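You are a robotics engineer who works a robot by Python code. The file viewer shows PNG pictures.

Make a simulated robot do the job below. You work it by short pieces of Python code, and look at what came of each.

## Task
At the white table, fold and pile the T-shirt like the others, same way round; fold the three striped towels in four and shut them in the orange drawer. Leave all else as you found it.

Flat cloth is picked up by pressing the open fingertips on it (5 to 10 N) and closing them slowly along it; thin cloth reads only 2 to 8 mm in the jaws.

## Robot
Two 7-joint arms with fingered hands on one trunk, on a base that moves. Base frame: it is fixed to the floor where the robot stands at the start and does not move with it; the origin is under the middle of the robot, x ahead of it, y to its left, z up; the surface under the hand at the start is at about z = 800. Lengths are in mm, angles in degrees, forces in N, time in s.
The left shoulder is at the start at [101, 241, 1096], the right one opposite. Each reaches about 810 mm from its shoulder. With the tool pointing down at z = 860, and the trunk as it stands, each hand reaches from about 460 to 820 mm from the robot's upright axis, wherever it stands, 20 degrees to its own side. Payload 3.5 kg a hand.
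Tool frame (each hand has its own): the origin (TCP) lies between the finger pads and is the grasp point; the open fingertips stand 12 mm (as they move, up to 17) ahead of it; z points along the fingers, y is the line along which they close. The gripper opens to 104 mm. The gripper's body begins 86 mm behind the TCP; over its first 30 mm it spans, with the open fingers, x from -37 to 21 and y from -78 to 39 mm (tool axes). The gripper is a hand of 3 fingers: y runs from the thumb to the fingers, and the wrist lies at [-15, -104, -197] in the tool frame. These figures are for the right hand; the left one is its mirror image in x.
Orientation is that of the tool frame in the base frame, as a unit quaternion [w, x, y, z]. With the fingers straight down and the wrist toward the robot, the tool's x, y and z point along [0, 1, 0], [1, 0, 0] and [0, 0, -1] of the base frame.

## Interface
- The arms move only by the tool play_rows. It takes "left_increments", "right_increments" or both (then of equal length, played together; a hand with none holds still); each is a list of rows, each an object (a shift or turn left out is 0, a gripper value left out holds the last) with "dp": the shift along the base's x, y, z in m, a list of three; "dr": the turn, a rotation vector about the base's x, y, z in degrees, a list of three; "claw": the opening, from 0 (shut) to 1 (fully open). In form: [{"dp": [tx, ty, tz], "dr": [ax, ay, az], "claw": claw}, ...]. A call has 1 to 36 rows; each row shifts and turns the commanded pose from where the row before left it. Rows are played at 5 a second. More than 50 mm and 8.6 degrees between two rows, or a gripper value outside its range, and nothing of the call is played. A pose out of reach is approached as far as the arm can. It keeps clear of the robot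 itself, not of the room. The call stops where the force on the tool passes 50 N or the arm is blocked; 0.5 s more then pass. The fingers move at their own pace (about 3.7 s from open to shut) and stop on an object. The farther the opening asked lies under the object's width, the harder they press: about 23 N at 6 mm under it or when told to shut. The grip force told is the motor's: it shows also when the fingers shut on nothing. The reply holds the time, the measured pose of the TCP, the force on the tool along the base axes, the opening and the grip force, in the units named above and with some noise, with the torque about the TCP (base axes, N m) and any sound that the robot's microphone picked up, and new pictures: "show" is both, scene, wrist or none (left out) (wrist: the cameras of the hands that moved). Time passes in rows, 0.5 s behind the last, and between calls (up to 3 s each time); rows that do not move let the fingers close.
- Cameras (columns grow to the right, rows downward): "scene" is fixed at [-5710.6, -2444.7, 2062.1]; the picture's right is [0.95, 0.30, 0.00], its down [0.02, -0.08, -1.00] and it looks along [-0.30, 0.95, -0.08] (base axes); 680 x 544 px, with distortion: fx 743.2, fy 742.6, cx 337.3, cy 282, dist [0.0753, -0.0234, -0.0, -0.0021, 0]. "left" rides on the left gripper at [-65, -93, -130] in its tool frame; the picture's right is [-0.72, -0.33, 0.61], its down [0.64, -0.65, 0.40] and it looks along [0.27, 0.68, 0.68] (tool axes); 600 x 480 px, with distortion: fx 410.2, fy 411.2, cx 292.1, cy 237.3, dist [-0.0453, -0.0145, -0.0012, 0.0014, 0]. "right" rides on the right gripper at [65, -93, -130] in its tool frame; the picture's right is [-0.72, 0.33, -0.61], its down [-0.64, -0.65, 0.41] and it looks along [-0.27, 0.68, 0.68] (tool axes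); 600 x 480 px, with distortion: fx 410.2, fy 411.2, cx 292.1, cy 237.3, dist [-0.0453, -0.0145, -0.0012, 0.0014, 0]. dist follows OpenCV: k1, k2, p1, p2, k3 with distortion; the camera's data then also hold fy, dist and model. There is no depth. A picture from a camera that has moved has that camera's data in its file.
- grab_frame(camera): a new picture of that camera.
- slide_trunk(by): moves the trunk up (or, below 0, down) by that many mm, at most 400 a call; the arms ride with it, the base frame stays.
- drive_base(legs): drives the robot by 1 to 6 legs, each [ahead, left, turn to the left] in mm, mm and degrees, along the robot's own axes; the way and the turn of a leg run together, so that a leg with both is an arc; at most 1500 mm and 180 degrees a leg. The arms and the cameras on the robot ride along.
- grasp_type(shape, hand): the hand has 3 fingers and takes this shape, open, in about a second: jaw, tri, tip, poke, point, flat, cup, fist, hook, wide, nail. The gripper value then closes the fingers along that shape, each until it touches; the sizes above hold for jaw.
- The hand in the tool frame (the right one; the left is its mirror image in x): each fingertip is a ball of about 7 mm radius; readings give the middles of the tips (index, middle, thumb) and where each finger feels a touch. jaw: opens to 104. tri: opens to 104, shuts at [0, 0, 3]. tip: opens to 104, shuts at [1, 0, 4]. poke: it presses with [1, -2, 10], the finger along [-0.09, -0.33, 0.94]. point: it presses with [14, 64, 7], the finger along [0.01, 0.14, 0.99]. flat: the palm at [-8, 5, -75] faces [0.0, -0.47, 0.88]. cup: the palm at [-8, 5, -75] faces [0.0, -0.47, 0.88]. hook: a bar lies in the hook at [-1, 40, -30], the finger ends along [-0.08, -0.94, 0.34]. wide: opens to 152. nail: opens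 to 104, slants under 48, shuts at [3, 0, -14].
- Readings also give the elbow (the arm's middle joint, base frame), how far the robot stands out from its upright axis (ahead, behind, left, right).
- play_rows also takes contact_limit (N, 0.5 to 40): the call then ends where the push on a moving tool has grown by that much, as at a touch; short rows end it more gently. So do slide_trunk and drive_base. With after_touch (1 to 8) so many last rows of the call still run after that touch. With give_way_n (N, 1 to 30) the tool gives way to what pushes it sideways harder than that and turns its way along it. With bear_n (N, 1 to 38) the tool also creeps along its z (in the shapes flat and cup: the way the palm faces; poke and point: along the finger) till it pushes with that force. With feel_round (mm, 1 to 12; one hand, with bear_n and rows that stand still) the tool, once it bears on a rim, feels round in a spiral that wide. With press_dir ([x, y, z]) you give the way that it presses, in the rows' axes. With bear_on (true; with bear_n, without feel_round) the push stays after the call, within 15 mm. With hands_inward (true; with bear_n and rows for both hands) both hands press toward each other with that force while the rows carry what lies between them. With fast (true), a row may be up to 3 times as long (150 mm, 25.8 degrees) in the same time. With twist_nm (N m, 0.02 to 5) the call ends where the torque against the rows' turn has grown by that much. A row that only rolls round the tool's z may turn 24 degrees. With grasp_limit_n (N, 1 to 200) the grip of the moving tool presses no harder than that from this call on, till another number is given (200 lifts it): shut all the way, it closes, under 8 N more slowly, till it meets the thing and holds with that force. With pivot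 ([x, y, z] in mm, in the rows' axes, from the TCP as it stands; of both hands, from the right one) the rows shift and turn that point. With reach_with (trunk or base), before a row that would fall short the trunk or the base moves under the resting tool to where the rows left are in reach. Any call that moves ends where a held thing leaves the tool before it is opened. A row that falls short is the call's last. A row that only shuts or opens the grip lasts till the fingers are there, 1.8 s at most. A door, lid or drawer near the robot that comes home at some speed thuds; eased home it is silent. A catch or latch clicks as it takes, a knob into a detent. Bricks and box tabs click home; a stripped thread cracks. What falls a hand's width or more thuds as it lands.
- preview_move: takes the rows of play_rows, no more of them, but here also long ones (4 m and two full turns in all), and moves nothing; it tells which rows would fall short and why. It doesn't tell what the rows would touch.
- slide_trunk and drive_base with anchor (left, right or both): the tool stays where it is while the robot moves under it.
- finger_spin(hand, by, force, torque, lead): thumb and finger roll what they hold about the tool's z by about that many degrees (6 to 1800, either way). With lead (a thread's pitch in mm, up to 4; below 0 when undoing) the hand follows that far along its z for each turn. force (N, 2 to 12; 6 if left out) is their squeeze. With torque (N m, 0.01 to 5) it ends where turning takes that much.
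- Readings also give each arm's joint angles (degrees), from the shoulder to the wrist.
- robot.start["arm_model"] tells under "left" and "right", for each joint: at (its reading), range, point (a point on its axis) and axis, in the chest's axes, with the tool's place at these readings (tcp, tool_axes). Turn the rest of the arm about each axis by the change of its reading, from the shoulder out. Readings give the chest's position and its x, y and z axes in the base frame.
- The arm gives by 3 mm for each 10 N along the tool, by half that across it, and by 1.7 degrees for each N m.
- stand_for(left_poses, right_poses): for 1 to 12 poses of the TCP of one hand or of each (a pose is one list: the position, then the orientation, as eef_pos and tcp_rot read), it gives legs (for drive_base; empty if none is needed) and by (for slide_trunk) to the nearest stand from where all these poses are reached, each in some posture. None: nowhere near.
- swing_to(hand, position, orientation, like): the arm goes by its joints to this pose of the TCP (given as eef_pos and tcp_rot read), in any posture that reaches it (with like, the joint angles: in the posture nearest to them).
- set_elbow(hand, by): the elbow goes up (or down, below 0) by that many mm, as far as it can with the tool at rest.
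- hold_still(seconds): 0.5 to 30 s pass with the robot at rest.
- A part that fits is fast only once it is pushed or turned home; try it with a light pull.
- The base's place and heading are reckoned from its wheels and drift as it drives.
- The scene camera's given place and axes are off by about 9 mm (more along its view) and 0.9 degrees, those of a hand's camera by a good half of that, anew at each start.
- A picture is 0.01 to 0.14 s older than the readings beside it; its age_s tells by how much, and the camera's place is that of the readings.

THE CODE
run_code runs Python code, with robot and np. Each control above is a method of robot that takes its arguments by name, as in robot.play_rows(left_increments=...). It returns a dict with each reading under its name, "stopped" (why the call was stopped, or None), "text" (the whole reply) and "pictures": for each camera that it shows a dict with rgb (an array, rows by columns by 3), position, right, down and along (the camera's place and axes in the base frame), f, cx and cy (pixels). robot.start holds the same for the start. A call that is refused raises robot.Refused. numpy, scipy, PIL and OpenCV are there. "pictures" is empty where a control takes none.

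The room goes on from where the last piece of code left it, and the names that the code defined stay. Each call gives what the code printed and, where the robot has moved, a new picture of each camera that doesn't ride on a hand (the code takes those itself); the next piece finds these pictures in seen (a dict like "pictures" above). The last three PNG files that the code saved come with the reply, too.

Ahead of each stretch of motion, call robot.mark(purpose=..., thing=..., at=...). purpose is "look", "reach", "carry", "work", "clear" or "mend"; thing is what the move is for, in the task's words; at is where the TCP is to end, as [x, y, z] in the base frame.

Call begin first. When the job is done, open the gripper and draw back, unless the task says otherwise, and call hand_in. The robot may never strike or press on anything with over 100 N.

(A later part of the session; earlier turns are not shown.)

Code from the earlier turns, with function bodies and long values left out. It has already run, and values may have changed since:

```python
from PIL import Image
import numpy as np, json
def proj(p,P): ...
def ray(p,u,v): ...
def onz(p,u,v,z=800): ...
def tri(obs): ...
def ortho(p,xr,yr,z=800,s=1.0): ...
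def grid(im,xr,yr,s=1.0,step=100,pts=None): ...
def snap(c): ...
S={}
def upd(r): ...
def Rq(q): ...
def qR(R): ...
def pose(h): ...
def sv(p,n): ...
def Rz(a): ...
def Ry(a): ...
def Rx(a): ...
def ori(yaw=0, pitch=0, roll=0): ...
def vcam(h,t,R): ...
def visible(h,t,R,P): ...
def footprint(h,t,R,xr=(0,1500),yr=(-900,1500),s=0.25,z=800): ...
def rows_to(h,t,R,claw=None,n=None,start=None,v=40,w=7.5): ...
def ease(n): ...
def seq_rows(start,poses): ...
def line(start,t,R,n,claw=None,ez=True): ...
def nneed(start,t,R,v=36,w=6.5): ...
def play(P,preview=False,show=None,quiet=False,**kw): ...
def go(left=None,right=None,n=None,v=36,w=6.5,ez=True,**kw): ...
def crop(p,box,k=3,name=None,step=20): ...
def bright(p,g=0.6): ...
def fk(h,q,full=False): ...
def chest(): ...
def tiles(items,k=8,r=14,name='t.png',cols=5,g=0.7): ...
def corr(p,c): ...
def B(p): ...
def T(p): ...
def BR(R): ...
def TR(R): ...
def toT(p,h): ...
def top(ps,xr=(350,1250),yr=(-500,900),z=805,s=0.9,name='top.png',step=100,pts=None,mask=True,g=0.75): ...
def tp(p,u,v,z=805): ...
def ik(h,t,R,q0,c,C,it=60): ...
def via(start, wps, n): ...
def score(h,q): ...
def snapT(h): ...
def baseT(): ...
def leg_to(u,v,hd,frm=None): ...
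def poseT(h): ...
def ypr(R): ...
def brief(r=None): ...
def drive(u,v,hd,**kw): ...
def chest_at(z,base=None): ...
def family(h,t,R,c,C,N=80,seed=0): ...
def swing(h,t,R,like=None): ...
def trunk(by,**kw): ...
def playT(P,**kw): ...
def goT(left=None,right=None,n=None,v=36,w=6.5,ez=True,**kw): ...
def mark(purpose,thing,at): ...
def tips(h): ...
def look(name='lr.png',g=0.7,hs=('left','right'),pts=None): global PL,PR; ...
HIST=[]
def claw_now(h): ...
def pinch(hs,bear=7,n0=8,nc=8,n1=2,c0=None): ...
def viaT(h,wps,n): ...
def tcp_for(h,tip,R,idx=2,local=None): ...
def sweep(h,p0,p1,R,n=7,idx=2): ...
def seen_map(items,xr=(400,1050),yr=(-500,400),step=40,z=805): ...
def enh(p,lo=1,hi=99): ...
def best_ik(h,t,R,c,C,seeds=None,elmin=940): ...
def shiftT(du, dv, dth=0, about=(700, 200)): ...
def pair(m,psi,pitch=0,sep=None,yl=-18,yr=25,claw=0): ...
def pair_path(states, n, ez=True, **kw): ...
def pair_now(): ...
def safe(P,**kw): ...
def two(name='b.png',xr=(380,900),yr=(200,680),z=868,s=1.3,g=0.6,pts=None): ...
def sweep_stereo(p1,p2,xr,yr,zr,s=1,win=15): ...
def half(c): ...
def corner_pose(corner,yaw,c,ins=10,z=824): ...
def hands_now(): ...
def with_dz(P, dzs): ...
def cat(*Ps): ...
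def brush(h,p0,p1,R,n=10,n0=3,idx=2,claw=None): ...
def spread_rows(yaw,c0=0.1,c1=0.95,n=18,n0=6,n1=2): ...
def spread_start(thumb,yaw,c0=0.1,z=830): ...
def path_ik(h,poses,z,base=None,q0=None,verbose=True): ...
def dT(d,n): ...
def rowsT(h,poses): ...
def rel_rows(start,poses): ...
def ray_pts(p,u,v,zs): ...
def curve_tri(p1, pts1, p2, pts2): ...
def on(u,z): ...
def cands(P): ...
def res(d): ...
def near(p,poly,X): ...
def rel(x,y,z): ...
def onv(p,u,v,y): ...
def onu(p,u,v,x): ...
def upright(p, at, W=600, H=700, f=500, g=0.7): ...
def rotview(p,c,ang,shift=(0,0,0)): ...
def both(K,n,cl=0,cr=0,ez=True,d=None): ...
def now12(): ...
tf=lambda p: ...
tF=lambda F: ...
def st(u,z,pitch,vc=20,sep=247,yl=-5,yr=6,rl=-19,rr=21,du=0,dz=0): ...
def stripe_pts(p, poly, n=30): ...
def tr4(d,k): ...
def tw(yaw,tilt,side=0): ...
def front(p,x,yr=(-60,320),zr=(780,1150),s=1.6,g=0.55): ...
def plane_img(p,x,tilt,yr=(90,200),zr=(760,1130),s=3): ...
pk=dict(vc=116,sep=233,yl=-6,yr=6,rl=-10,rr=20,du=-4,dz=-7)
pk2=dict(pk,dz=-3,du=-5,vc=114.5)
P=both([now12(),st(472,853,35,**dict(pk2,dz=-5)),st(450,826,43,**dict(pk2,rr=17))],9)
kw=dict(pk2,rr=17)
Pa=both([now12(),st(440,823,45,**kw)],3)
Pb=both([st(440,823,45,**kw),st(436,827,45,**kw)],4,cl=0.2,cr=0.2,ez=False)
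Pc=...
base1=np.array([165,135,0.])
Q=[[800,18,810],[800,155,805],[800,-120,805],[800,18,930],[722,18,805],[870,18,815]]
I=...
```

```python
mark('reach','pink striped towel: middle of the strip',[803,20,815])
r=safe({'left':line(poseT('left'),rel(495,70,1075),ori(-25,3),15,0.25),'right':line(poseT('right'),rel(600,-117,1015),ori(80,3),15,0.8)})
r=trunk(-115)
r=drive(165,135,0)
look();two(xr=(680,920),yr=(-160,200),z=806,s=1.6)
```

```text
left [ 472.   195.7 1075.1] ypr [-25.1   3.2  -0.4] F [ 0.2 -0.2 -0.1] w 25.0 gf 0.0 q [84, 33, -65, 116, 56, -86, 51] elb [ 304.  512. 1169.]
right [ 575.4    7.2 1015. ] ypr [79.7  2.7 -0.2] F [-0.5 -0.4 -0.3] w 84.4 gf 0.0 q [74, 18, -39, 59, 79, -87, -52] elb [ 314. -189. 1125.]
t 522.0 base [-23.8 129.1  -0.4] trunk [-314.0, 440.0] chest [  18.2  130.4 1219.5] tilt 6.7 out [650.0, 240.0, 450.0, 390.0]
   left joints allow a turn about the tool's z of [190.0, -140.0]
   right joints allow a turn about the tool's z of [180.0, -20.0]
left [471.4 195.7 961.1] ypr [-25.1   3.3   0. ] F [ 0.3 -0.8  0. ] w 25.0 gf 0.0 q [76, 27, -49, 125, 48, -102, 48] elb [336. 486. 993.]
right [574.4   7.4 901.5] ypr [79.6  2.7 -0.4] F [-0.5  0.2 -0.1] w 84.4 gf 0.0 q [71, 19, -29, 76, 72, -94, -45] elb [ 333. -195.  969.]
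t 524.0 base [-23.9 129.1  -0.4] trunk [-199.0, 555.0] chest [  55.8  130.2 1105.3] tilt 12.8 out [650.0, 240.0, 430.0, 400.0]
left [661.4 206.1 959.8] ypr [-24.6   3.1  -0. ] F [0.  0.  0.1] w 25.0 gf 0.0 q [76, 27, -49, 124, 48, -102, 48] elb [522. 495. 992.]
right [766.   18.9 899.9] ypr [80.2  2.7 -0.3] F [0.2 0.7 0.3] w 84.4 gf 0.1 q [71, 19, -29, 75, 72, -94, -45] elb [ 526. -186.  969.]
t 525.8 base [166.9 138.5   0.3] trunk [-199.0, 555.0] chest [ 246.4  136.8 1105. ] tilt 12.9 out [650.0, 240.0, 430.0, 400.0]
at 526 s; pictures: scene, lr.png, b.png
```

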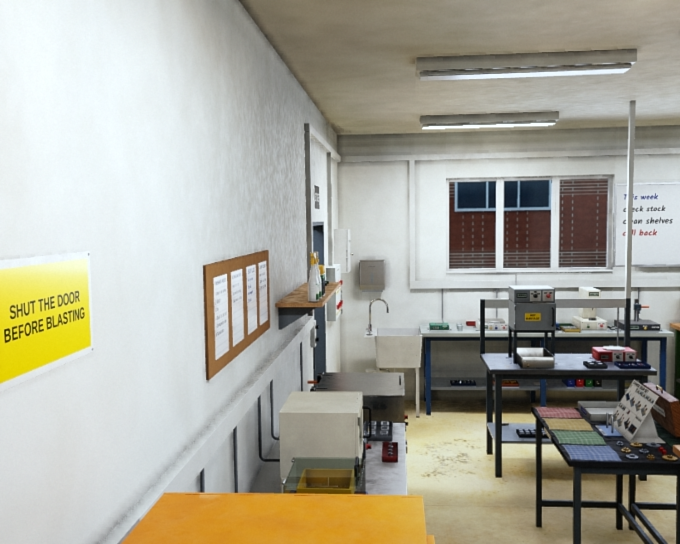

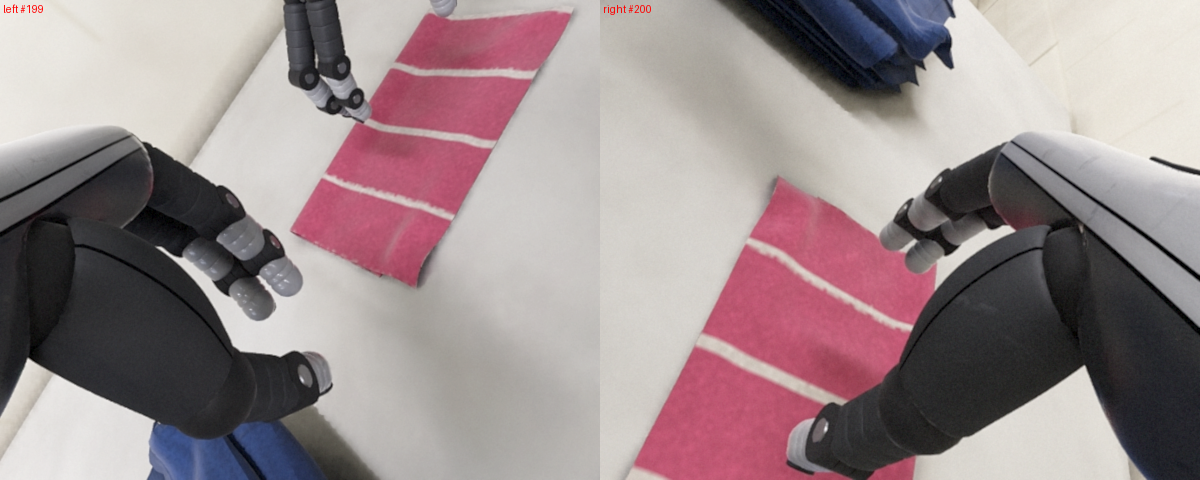

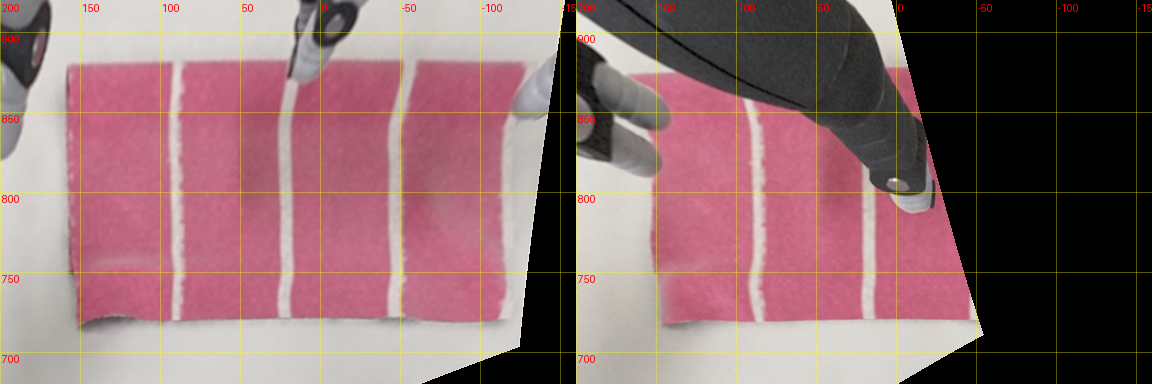

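```python
r=safe({'right':viaT('right',[([797,16,850],ori(89,1.5),0.8),([802,16,816],ori(90,1.5),0.8)],9)});print(tips('right'))
mark('work','pink striped towel: second fold',[802,16,812])
r=pinch(['right'],bear=7,n0=8,nc=16);print(tips('right'))
look();crop(bright(PL,.6),(260,0,600,300),3,'c.png')
```

```text
left [661.6 206.2 960.1] ypr [-24.6   3.1  -0. ] F [ 0.3 -0.4  0.2] w 25.0 gf 0.1 q [76, 27, -49, 124, 48, -102, 48] elb [523. 495. 992.]
right [802.5  16.  816.1] ypr [89.8  1.4  0.1] F [-0.5 -0.1  0.6] w 84.4 gf 0.1 q [76, 11, -33, 45, 72, -89, -73] elb [ 544. -146.  986.]
t 528.0 base [165.1 135.4   0.2] trunk [-199.0, 555.0] chest [ 246.5  136.9 1105.1] tilt 12.8 out [700.0, 240.0, 430.0, 350.0]
   right joints allow a turn about the tool's z of [180.0, -10.0]
[[796.4  63.3 813.2]
 [813.5  64.5 813.3]
 [802.3 -32.8 812.1]]
left [661.3 206.4 960.3] ypr [-24.6   3.1  -0. ] F [ 0.1 -0.  -0.2] w 25.0 gf 0.0 q [76, 27, -49, 124, 48, -102, 48] elb [523. 495. 992.]
right [803.   17.  811.7] ypr [89.8  1.7 -0.1] F [0.3 0.8 6.9] w 9.9 gf 22.9 q [76, 11, -33, 44, 72, -88, -73] elb [ 543. -145.  984.]
t 537.1 base [165.1 135.4   0.2] trunk [-199.0, 555.0] chest [ 246.1  137.  1105.1] tilt 12.8 out [700.0, 240.0, 430.0, 350.0]
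   left_mean force [0.0, -0.19, 0.09]
   right_mean force [-0.29, 0.15, 6.34]
   right joints allow a turn about the tool's z of [180.0, -10.0]
[[795.9  27.7 808.7]
 [813.3  27.9 808.7]
 [800.3  11.5 810.4]]
at 537 s; pictures: scene, lr.png, c.png
```

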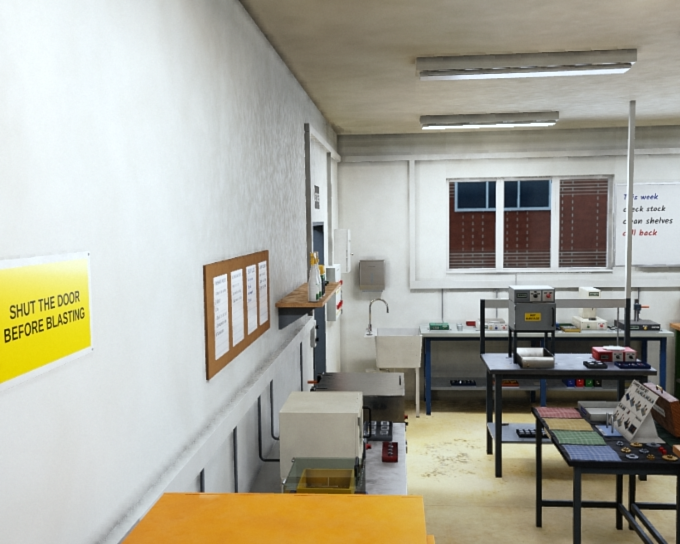

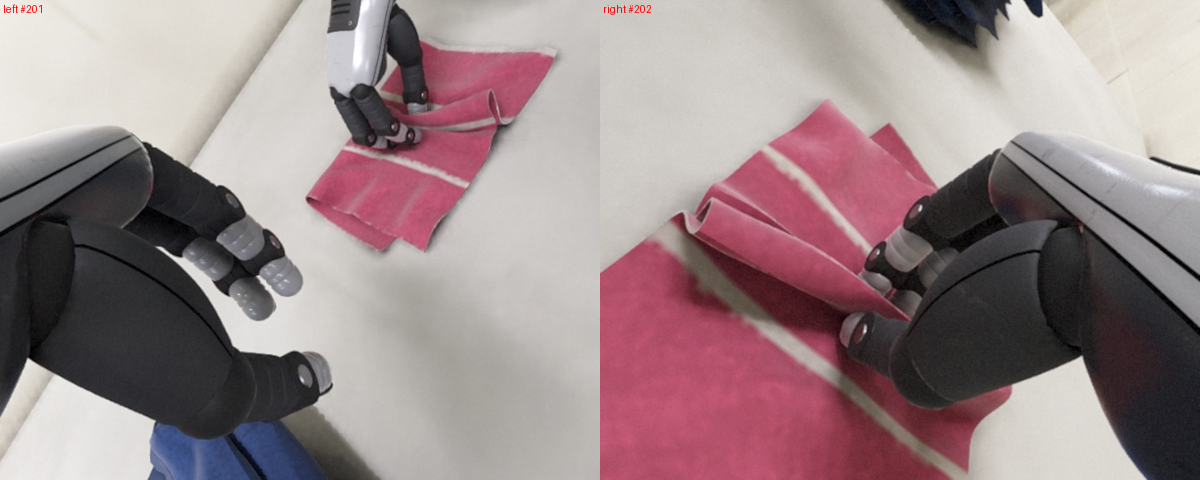

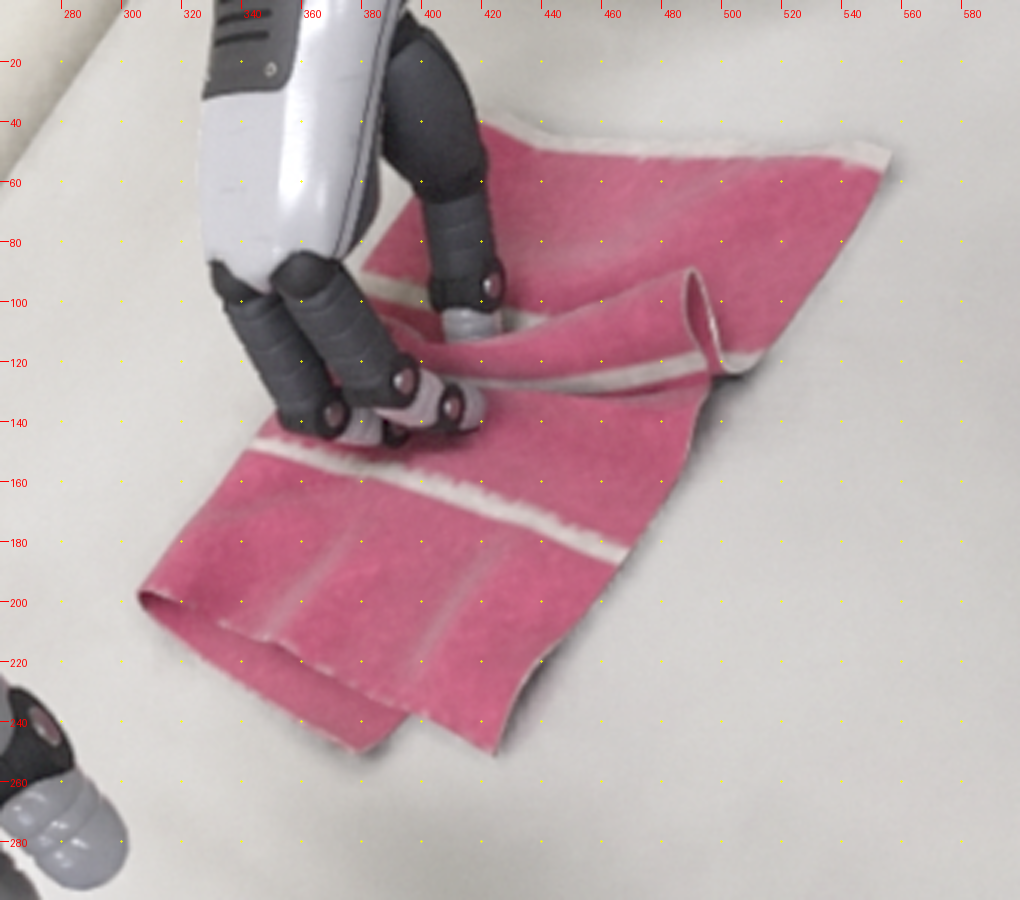

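```python
two(xr=(680,920),yr=(-160,200),z=806,s=1.8);crop(bright(PR,.6),(40,80,400,400),3,'c.png')
print(tri([(PL,490,89),(PR,112,199)]));print(S['right_fingertips'],[ (k,S[k]) for k in S if 'touch' in k])
```

```text
(array([728.1,  -3.8, 839.2]), [array([ 0.4, -0.1]), array([1. , 0.1])])
[[7.2, 10.5, 3.3], [-10.2, 10.8, 3.3], [2.7, -5.6, 1.1]] []
at 537 s; pictures: b.png, c.png
```

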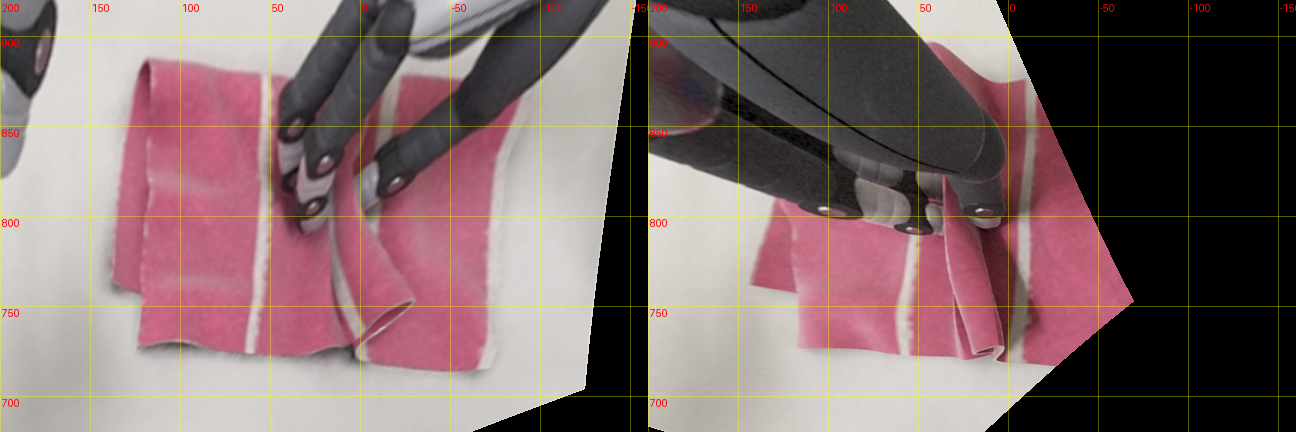

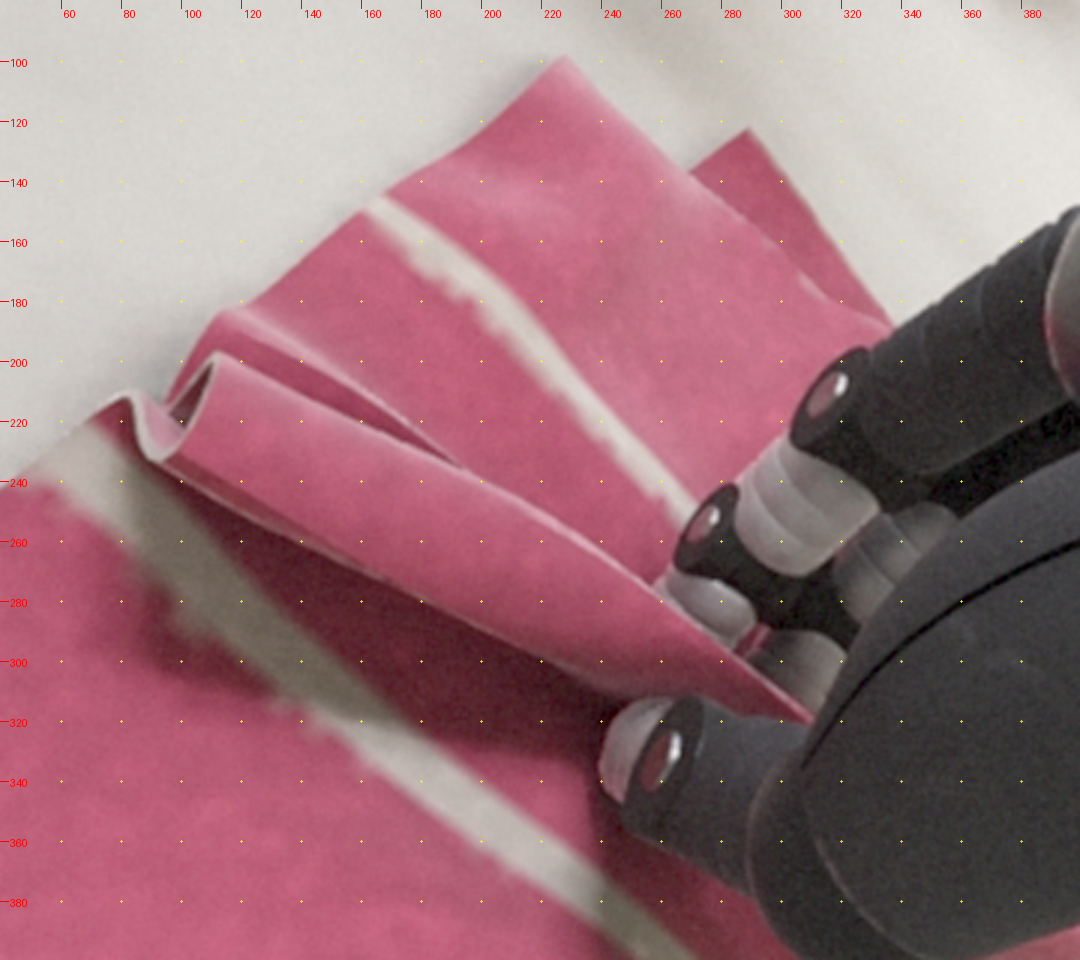

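```python
t,R=poseT('right')
r=safe({'right':line((t,R),t+[0,0,55],R,7,0)})
look();crop(bright(PL,.6),(260,0,600,300),3,'c.png')
```

```text
left [661.7 206.3 960.1] ypr [-24.6   3.1  -0. ] F [ 0.1 -0.4 -0.1] w 25.0 gf 0.0 q [76, 27, -49, 124, 48, -102, 48] elb [523. 495. 992.]
right [801.2  16.5 863.4] ypr [89.8  1.5 -0.1] F [ 0.5  0.5 -0.7] w 8.4 gf 22.5 q [78, 12, -32, 49, 72, -94, -67] elb [ 549. -151. 1000.]
t 539.4 base [165.1 135.4   0.2] trunk [-199.0, 555.0] chest [ 246.5  136.9 1105.1] tilt 12.8 out [700.0, 240.0, 430.0, 360.0]
   right joints allow a turn about the tool's z of [140.0, -10.0]
at 540 s; pictures: scene, lr.png, c.png
```

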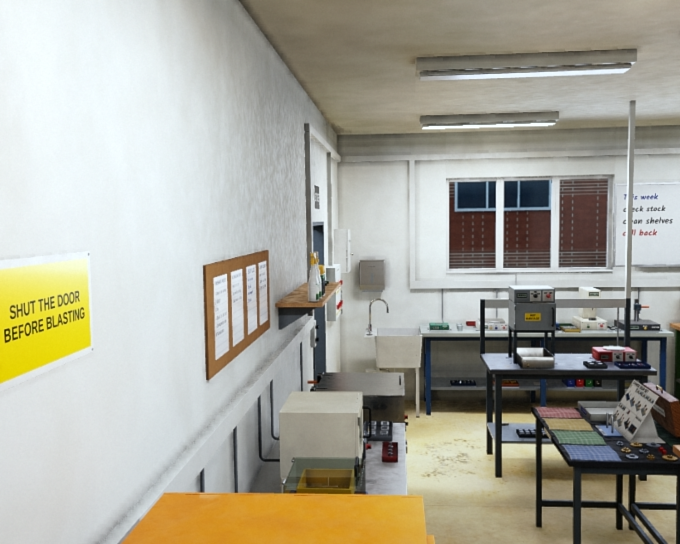

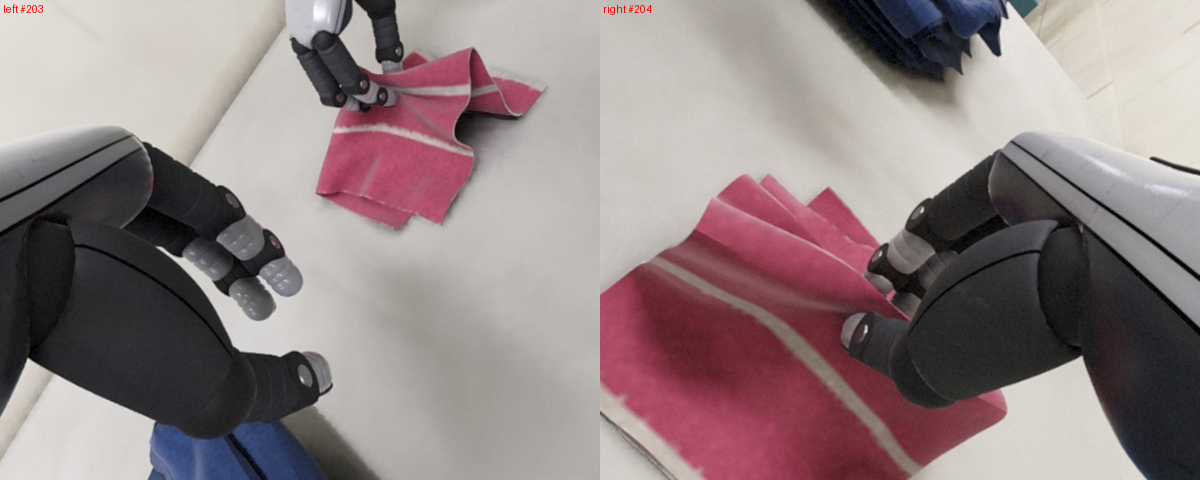

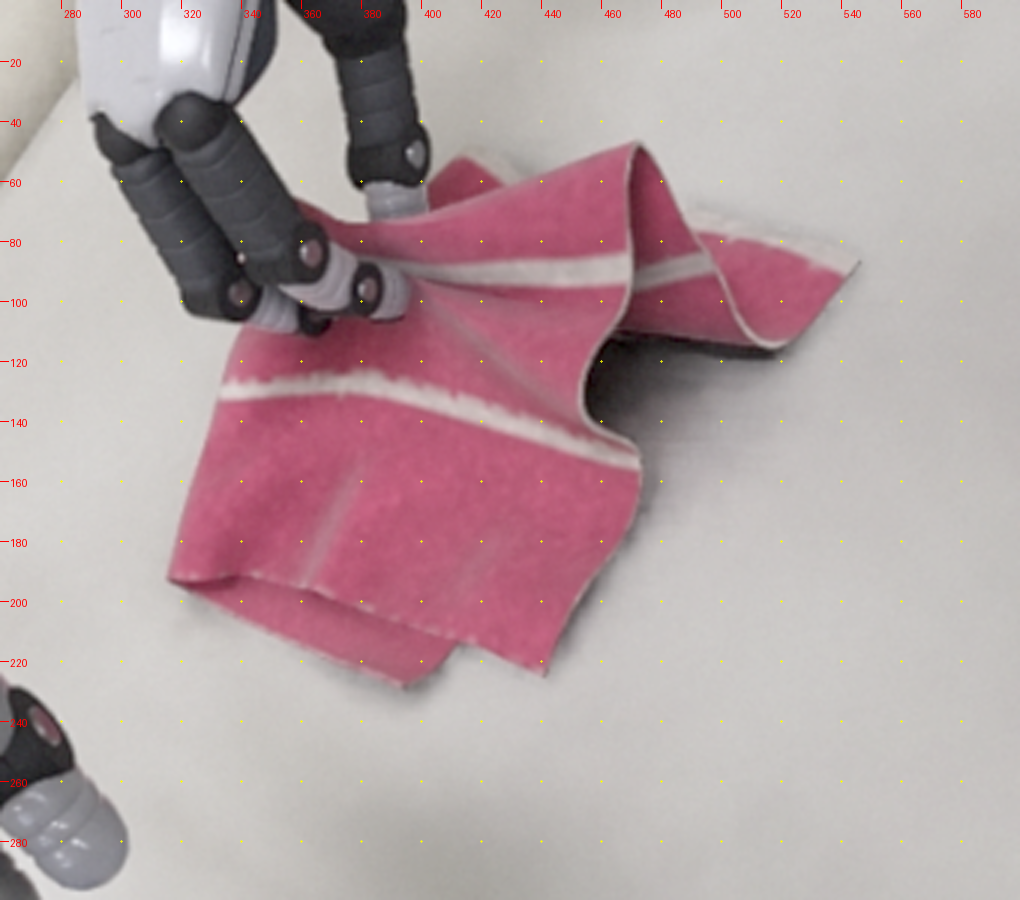

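```python
t,R=poseT('right')
r=safe({'right':line((t,R),[790,25,945],ori(90,0),8,0),'left':line(poseT('left'),[650,200,985],ori(-22,14),8,0.25)})
look();crop(bright(PL,.6),(260,0,600,300),3,'c.png')
```

```text
left [649.6 200.3 984.8] ypr [-22.   13.9  -0.1] F [ 0.3 -0.9 -0.4] w 25.0 gf 0.0 q [76, 28, -50, 134, 40, -102, 54] elb [520. 499. 989.]
right [790.5  25.2 943.8] ypr [90.2  0.2  0.3] F [ 0.   0.  -0.4] w 8.4 gf 22.9 q [86, 13, -35, 54, 78, -99, -58] elb [ 559. -156. 1037.]
t 542.3 base [165.1 135.4   0.2] trunk [-199.0, 555.0] chest [ 246.7  136.9 1104.6] tilt 12.9 out [690.0, 240.0, 430.0, 370.0]
   left joints allow a turn about the tool's z of [230.0, -100.0]
   right joints allow a turn about the tool's z of [190.0, -20.0]
at 543 s; pictures: scene, lr.png, c.png
```

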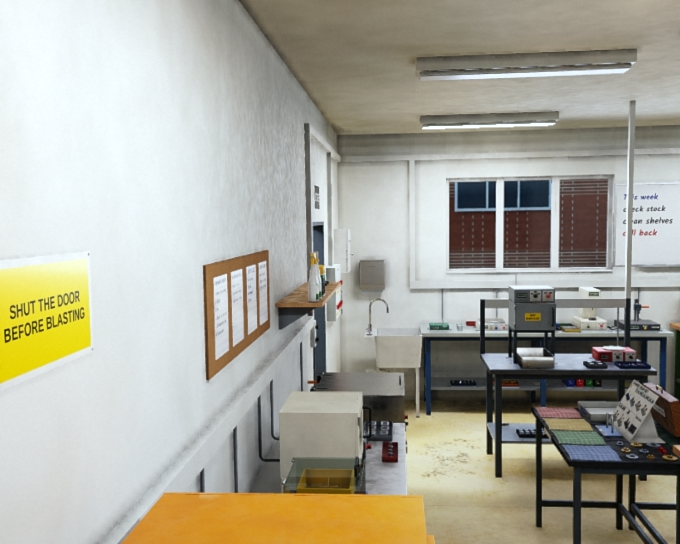

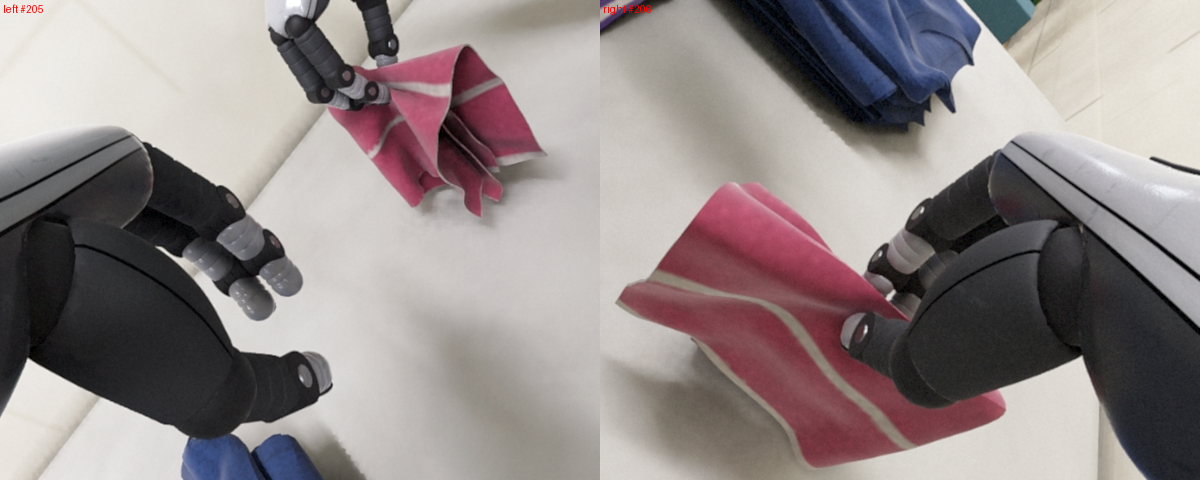

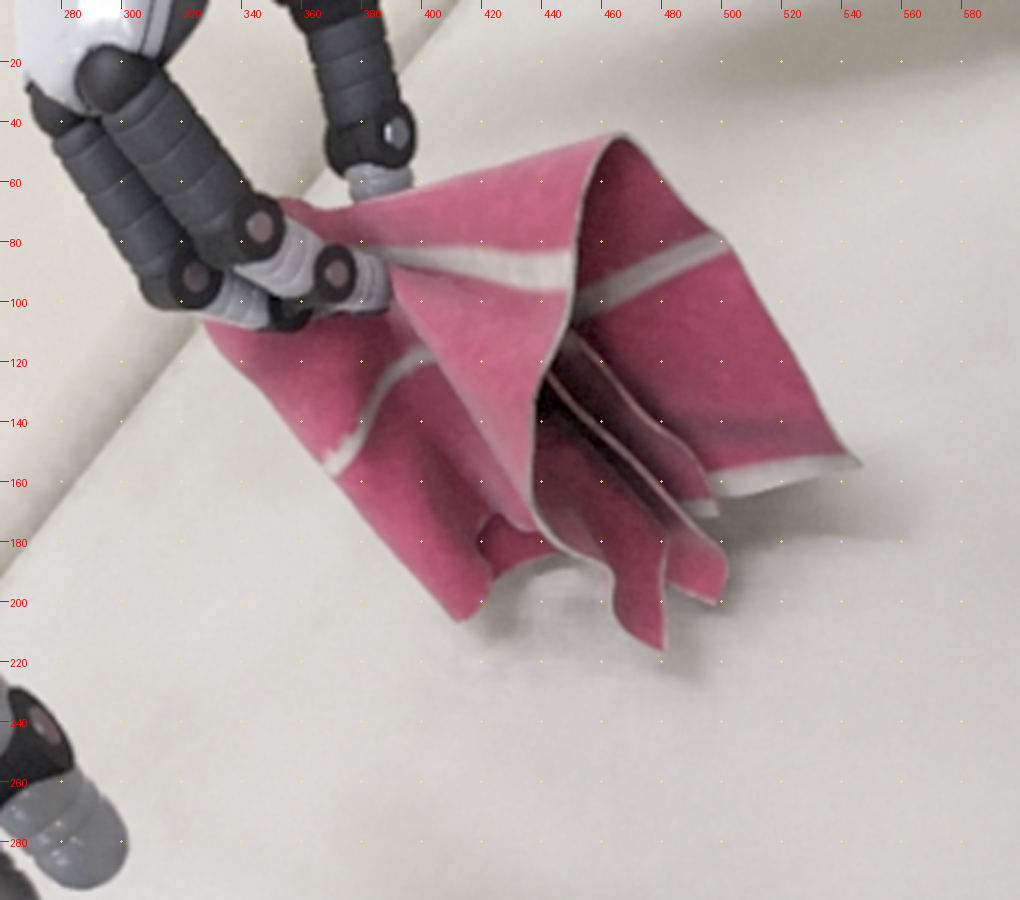

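```python
mark('mend','pink striped towel: lay it at the table edge to even the fold',[470,-320,830])
r=safe({'right':viaT('right',[(rel(560,-180,985),ori(45,0),0),(rel(465,-250,985),ori(0,-5),0)],17),'left':line(poseT('left'),rel(520,10,1000),ori(-70,0),17,0.25)})
r=drive(-75,-70,0)
look();two(xr=(300,700),yr=(-480,-80),z=803,s=1.4)
```

```text
left [685.3 146.2 999.8] ypr [-70.1   0.3   0.3] F [-0.1 -0.3  0. ] w 25.0 gf 0.0 q [86, 17, -48, 97, 76, -90, -2] elb [ 553.  448. 1033.]
right [ 630.6 -113.   985.2] ypr [ 0.2 -5.2 -0.3] F [ 0.4 -0.3 -0.1] w 6.3 gf 22.9 q [82, 58, -44, 131, 69, -104, 59] elb [ 439. -349. 1056.]
t 547.3 base [165.1 135.4   0.2] trunk [-199.0, 555.0] chest [ 246.7  137.1 1104.9] tilt 12.9 out [560.0, 240.0, 380.0, 560.0]
   left joints allow a turn about the tool's z of [90.0, -180.0]
   right joints allow a turn about the tool's z of [130.0, -210.0]
left [ 437.5  -58.9 1000.5] ypr [-70.2   0.1  -0. ] F [-0.  -0.2  0.2] w 25.0 gf 0.2 q [86, 17, -47, 97, 76, -91, -2] elb [ 306.  243. 1033.]
right [ 382.1 -318.7  985.7] ypr [-0.4 -5.1 -0.3] F [-0.6  0.1 -0.2] w 6.3 gf 23.3 q [82, 58, -44, 131, 69, -105, 60] elb [ 190. -553. 1057.]
t 550.1 base [-82.2 -65.2  -0.1] trunk [-199.0, 555.0] chest [  -1.2  -67.  1104.9] tilt 12.9 out [560.0, 240.0, 380.0, 560.0]
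at 552 s; pictures: scene, lr.png, b.png
```

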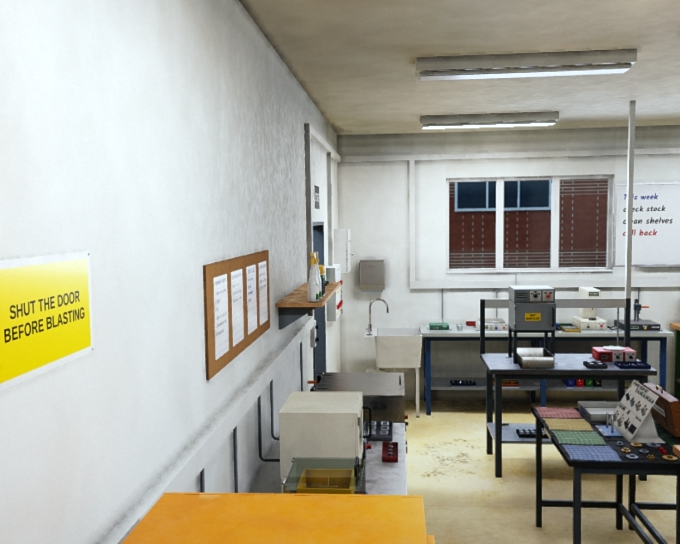

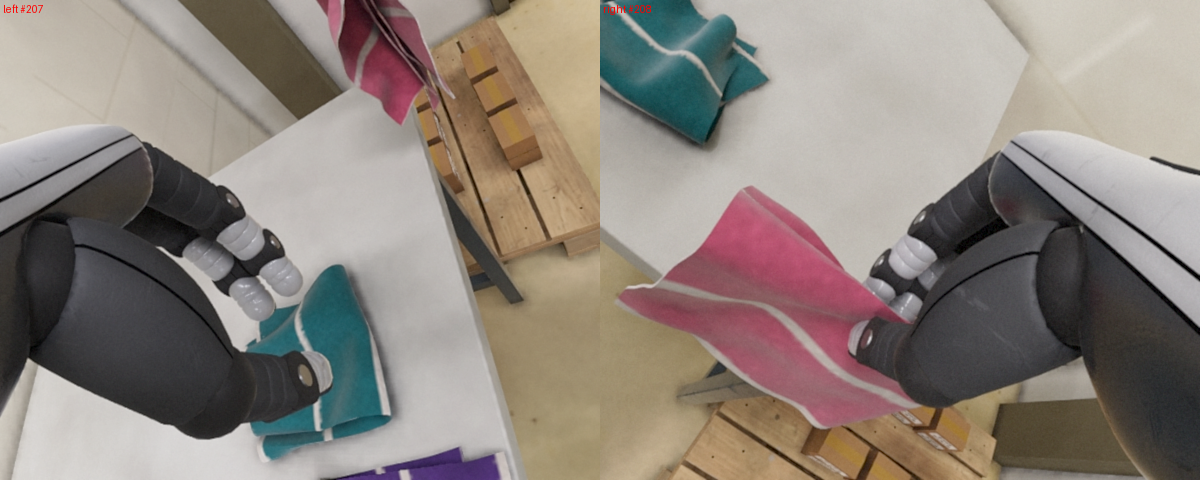

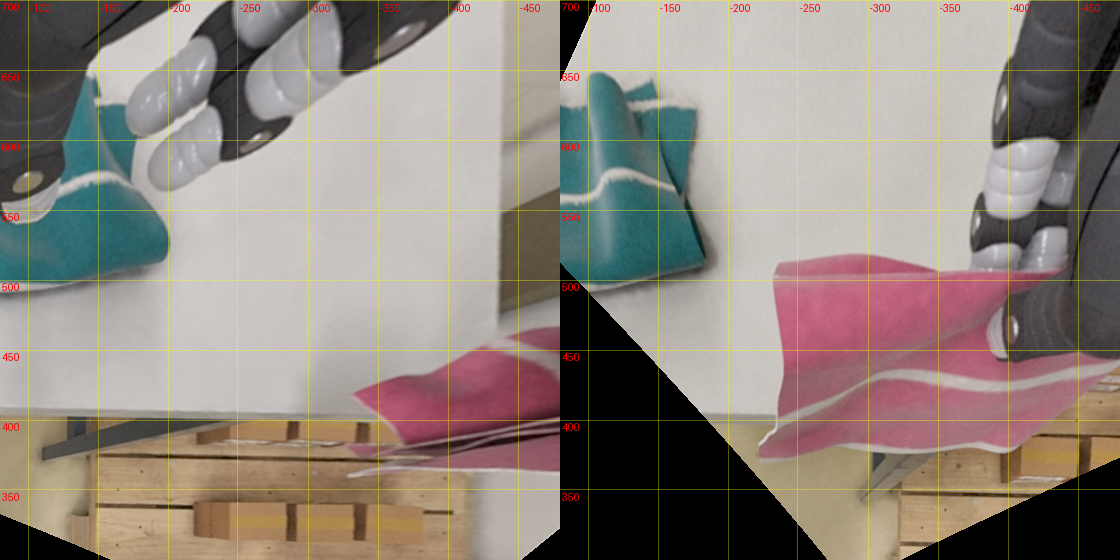

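```python
crop(bright(PL,.6),(300,0,480,140),5,'a.png')
r=safe({'right':viaT('right',[([366,-310,930],ori(0,-12),0),([366,-305,885],ori(0,-16),0)],8)})
look();crop(bright(PL,.6),(300,0,560,240),4,'c.png')
```

```text
left [ 437.4  -58.8 1000.2] ypr [-70.2   0.1  -0. ] F [-0.1 -0.4  0.1] w 25.0 gf 0.1 q [86, 17, -47, 97, 76, -91, -2] elb [ 306.  243. 1033.]
right [ 365.4 -304.7  884.6] ypr [ -0.1 -16.   -0. ] F [-0.2  0.2 -0.1] w 6.3 gf 23.4 q [73, 58, -55, 129, 65, -97, 62] elb [ 182. -551. 1026.]
t 554.0 base [-82.5 -65.4  -0.1] trunk [-199.0, 555.0] chest [  -1.5  -67.1 1105.3] tilt 12.8 out [560.0, 240.0, 380.0, 560.0]
   right joints allow a turn about the tool's z of [130.0, -210.0]
at 554 s; pictures: scene, a.png, lr.png, c.png
```

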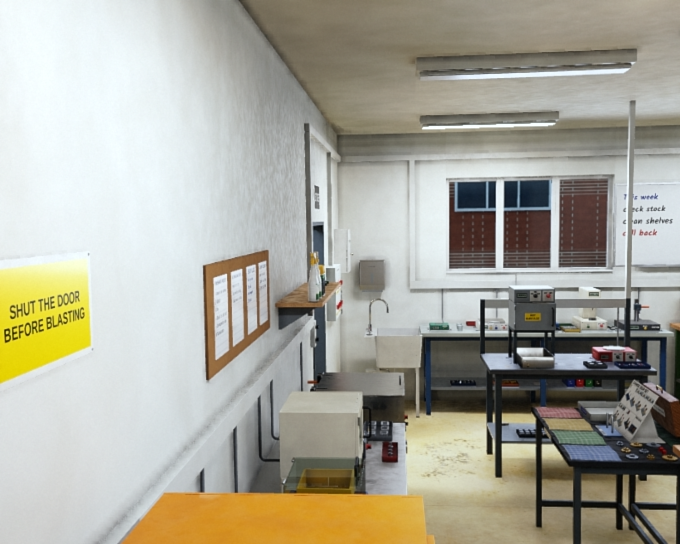

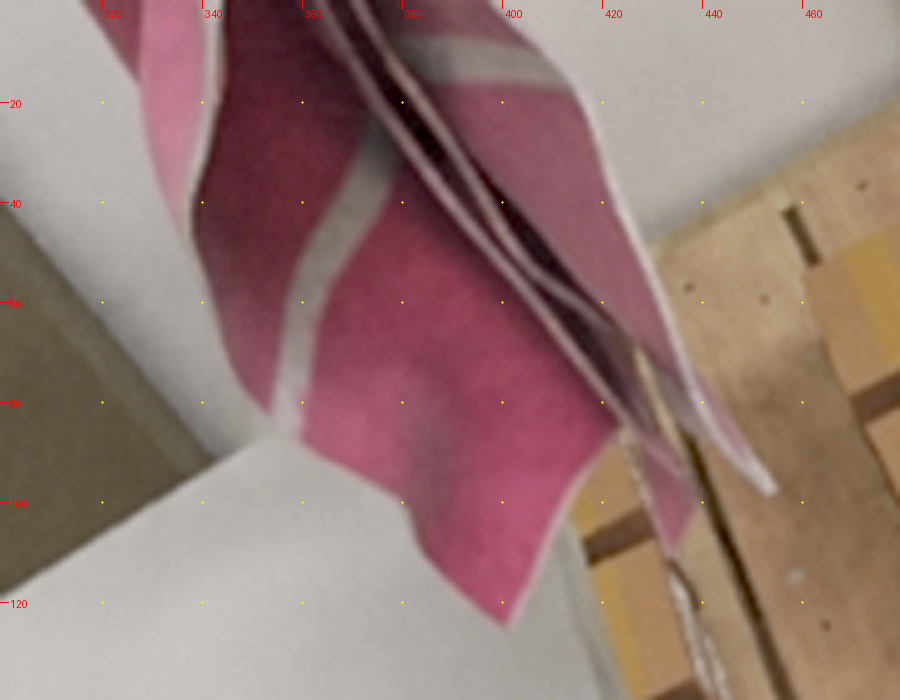

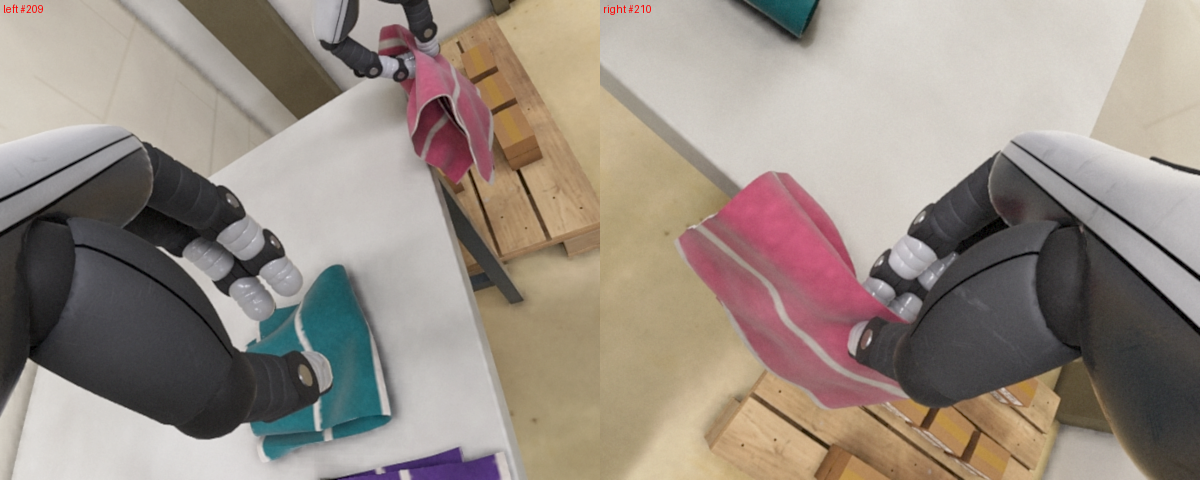

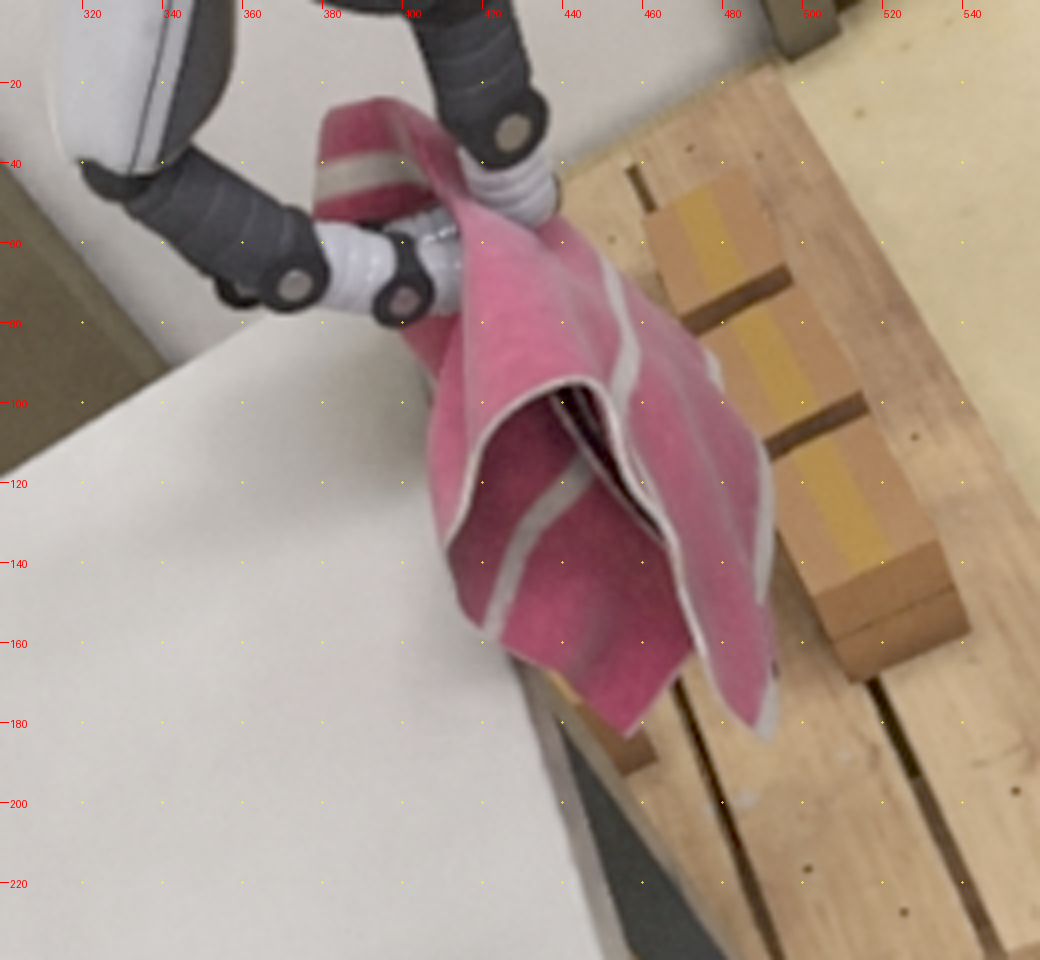

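```python
r=safe({'right':viaT('right',[([392,-305,872],ori(0,-22),0),([432,-305,856],ori(0,-34),0),([464,-305,831],ori(0,-45),0)],13)})
look();crop(bright(PL,.6),(270,20,530,260),4,'c.png');two(xr=(330,600),yr=(-440,-180),z=808,s=2.2)
```

```text
left [ 437.3  -58.9 1000.3] ypr [-70.2   0.1  -0. ] F [-0.1 -0.4  0.1] w 25.0 gf 0.0 q [86, 17, -47, 97, 76, -91, -2] elb [ 306.  243. 1033.]
right [ 463.9 -305.8  831.3] ypr [  0.  -44.8   0.1] F [0.2 0.5 0.3] w 5.9 gf 23.4 q [82, 31, -62, 67, 71, -105, 32] elb [ 277. -440. 1017.]
t 557.4 base [-82.6 -65.5  -0.1] trunk [-199.0, 555.0] chest [  -1.7  -67.2 1105.3] tilt 12.8 out [660.0, 240.0, 380.0, 450.0]
   right joints allow a turn about the tool's z of [70.0, -60.0]
at 558 s; pictures: scene, lr.png, c.png, b.png
```

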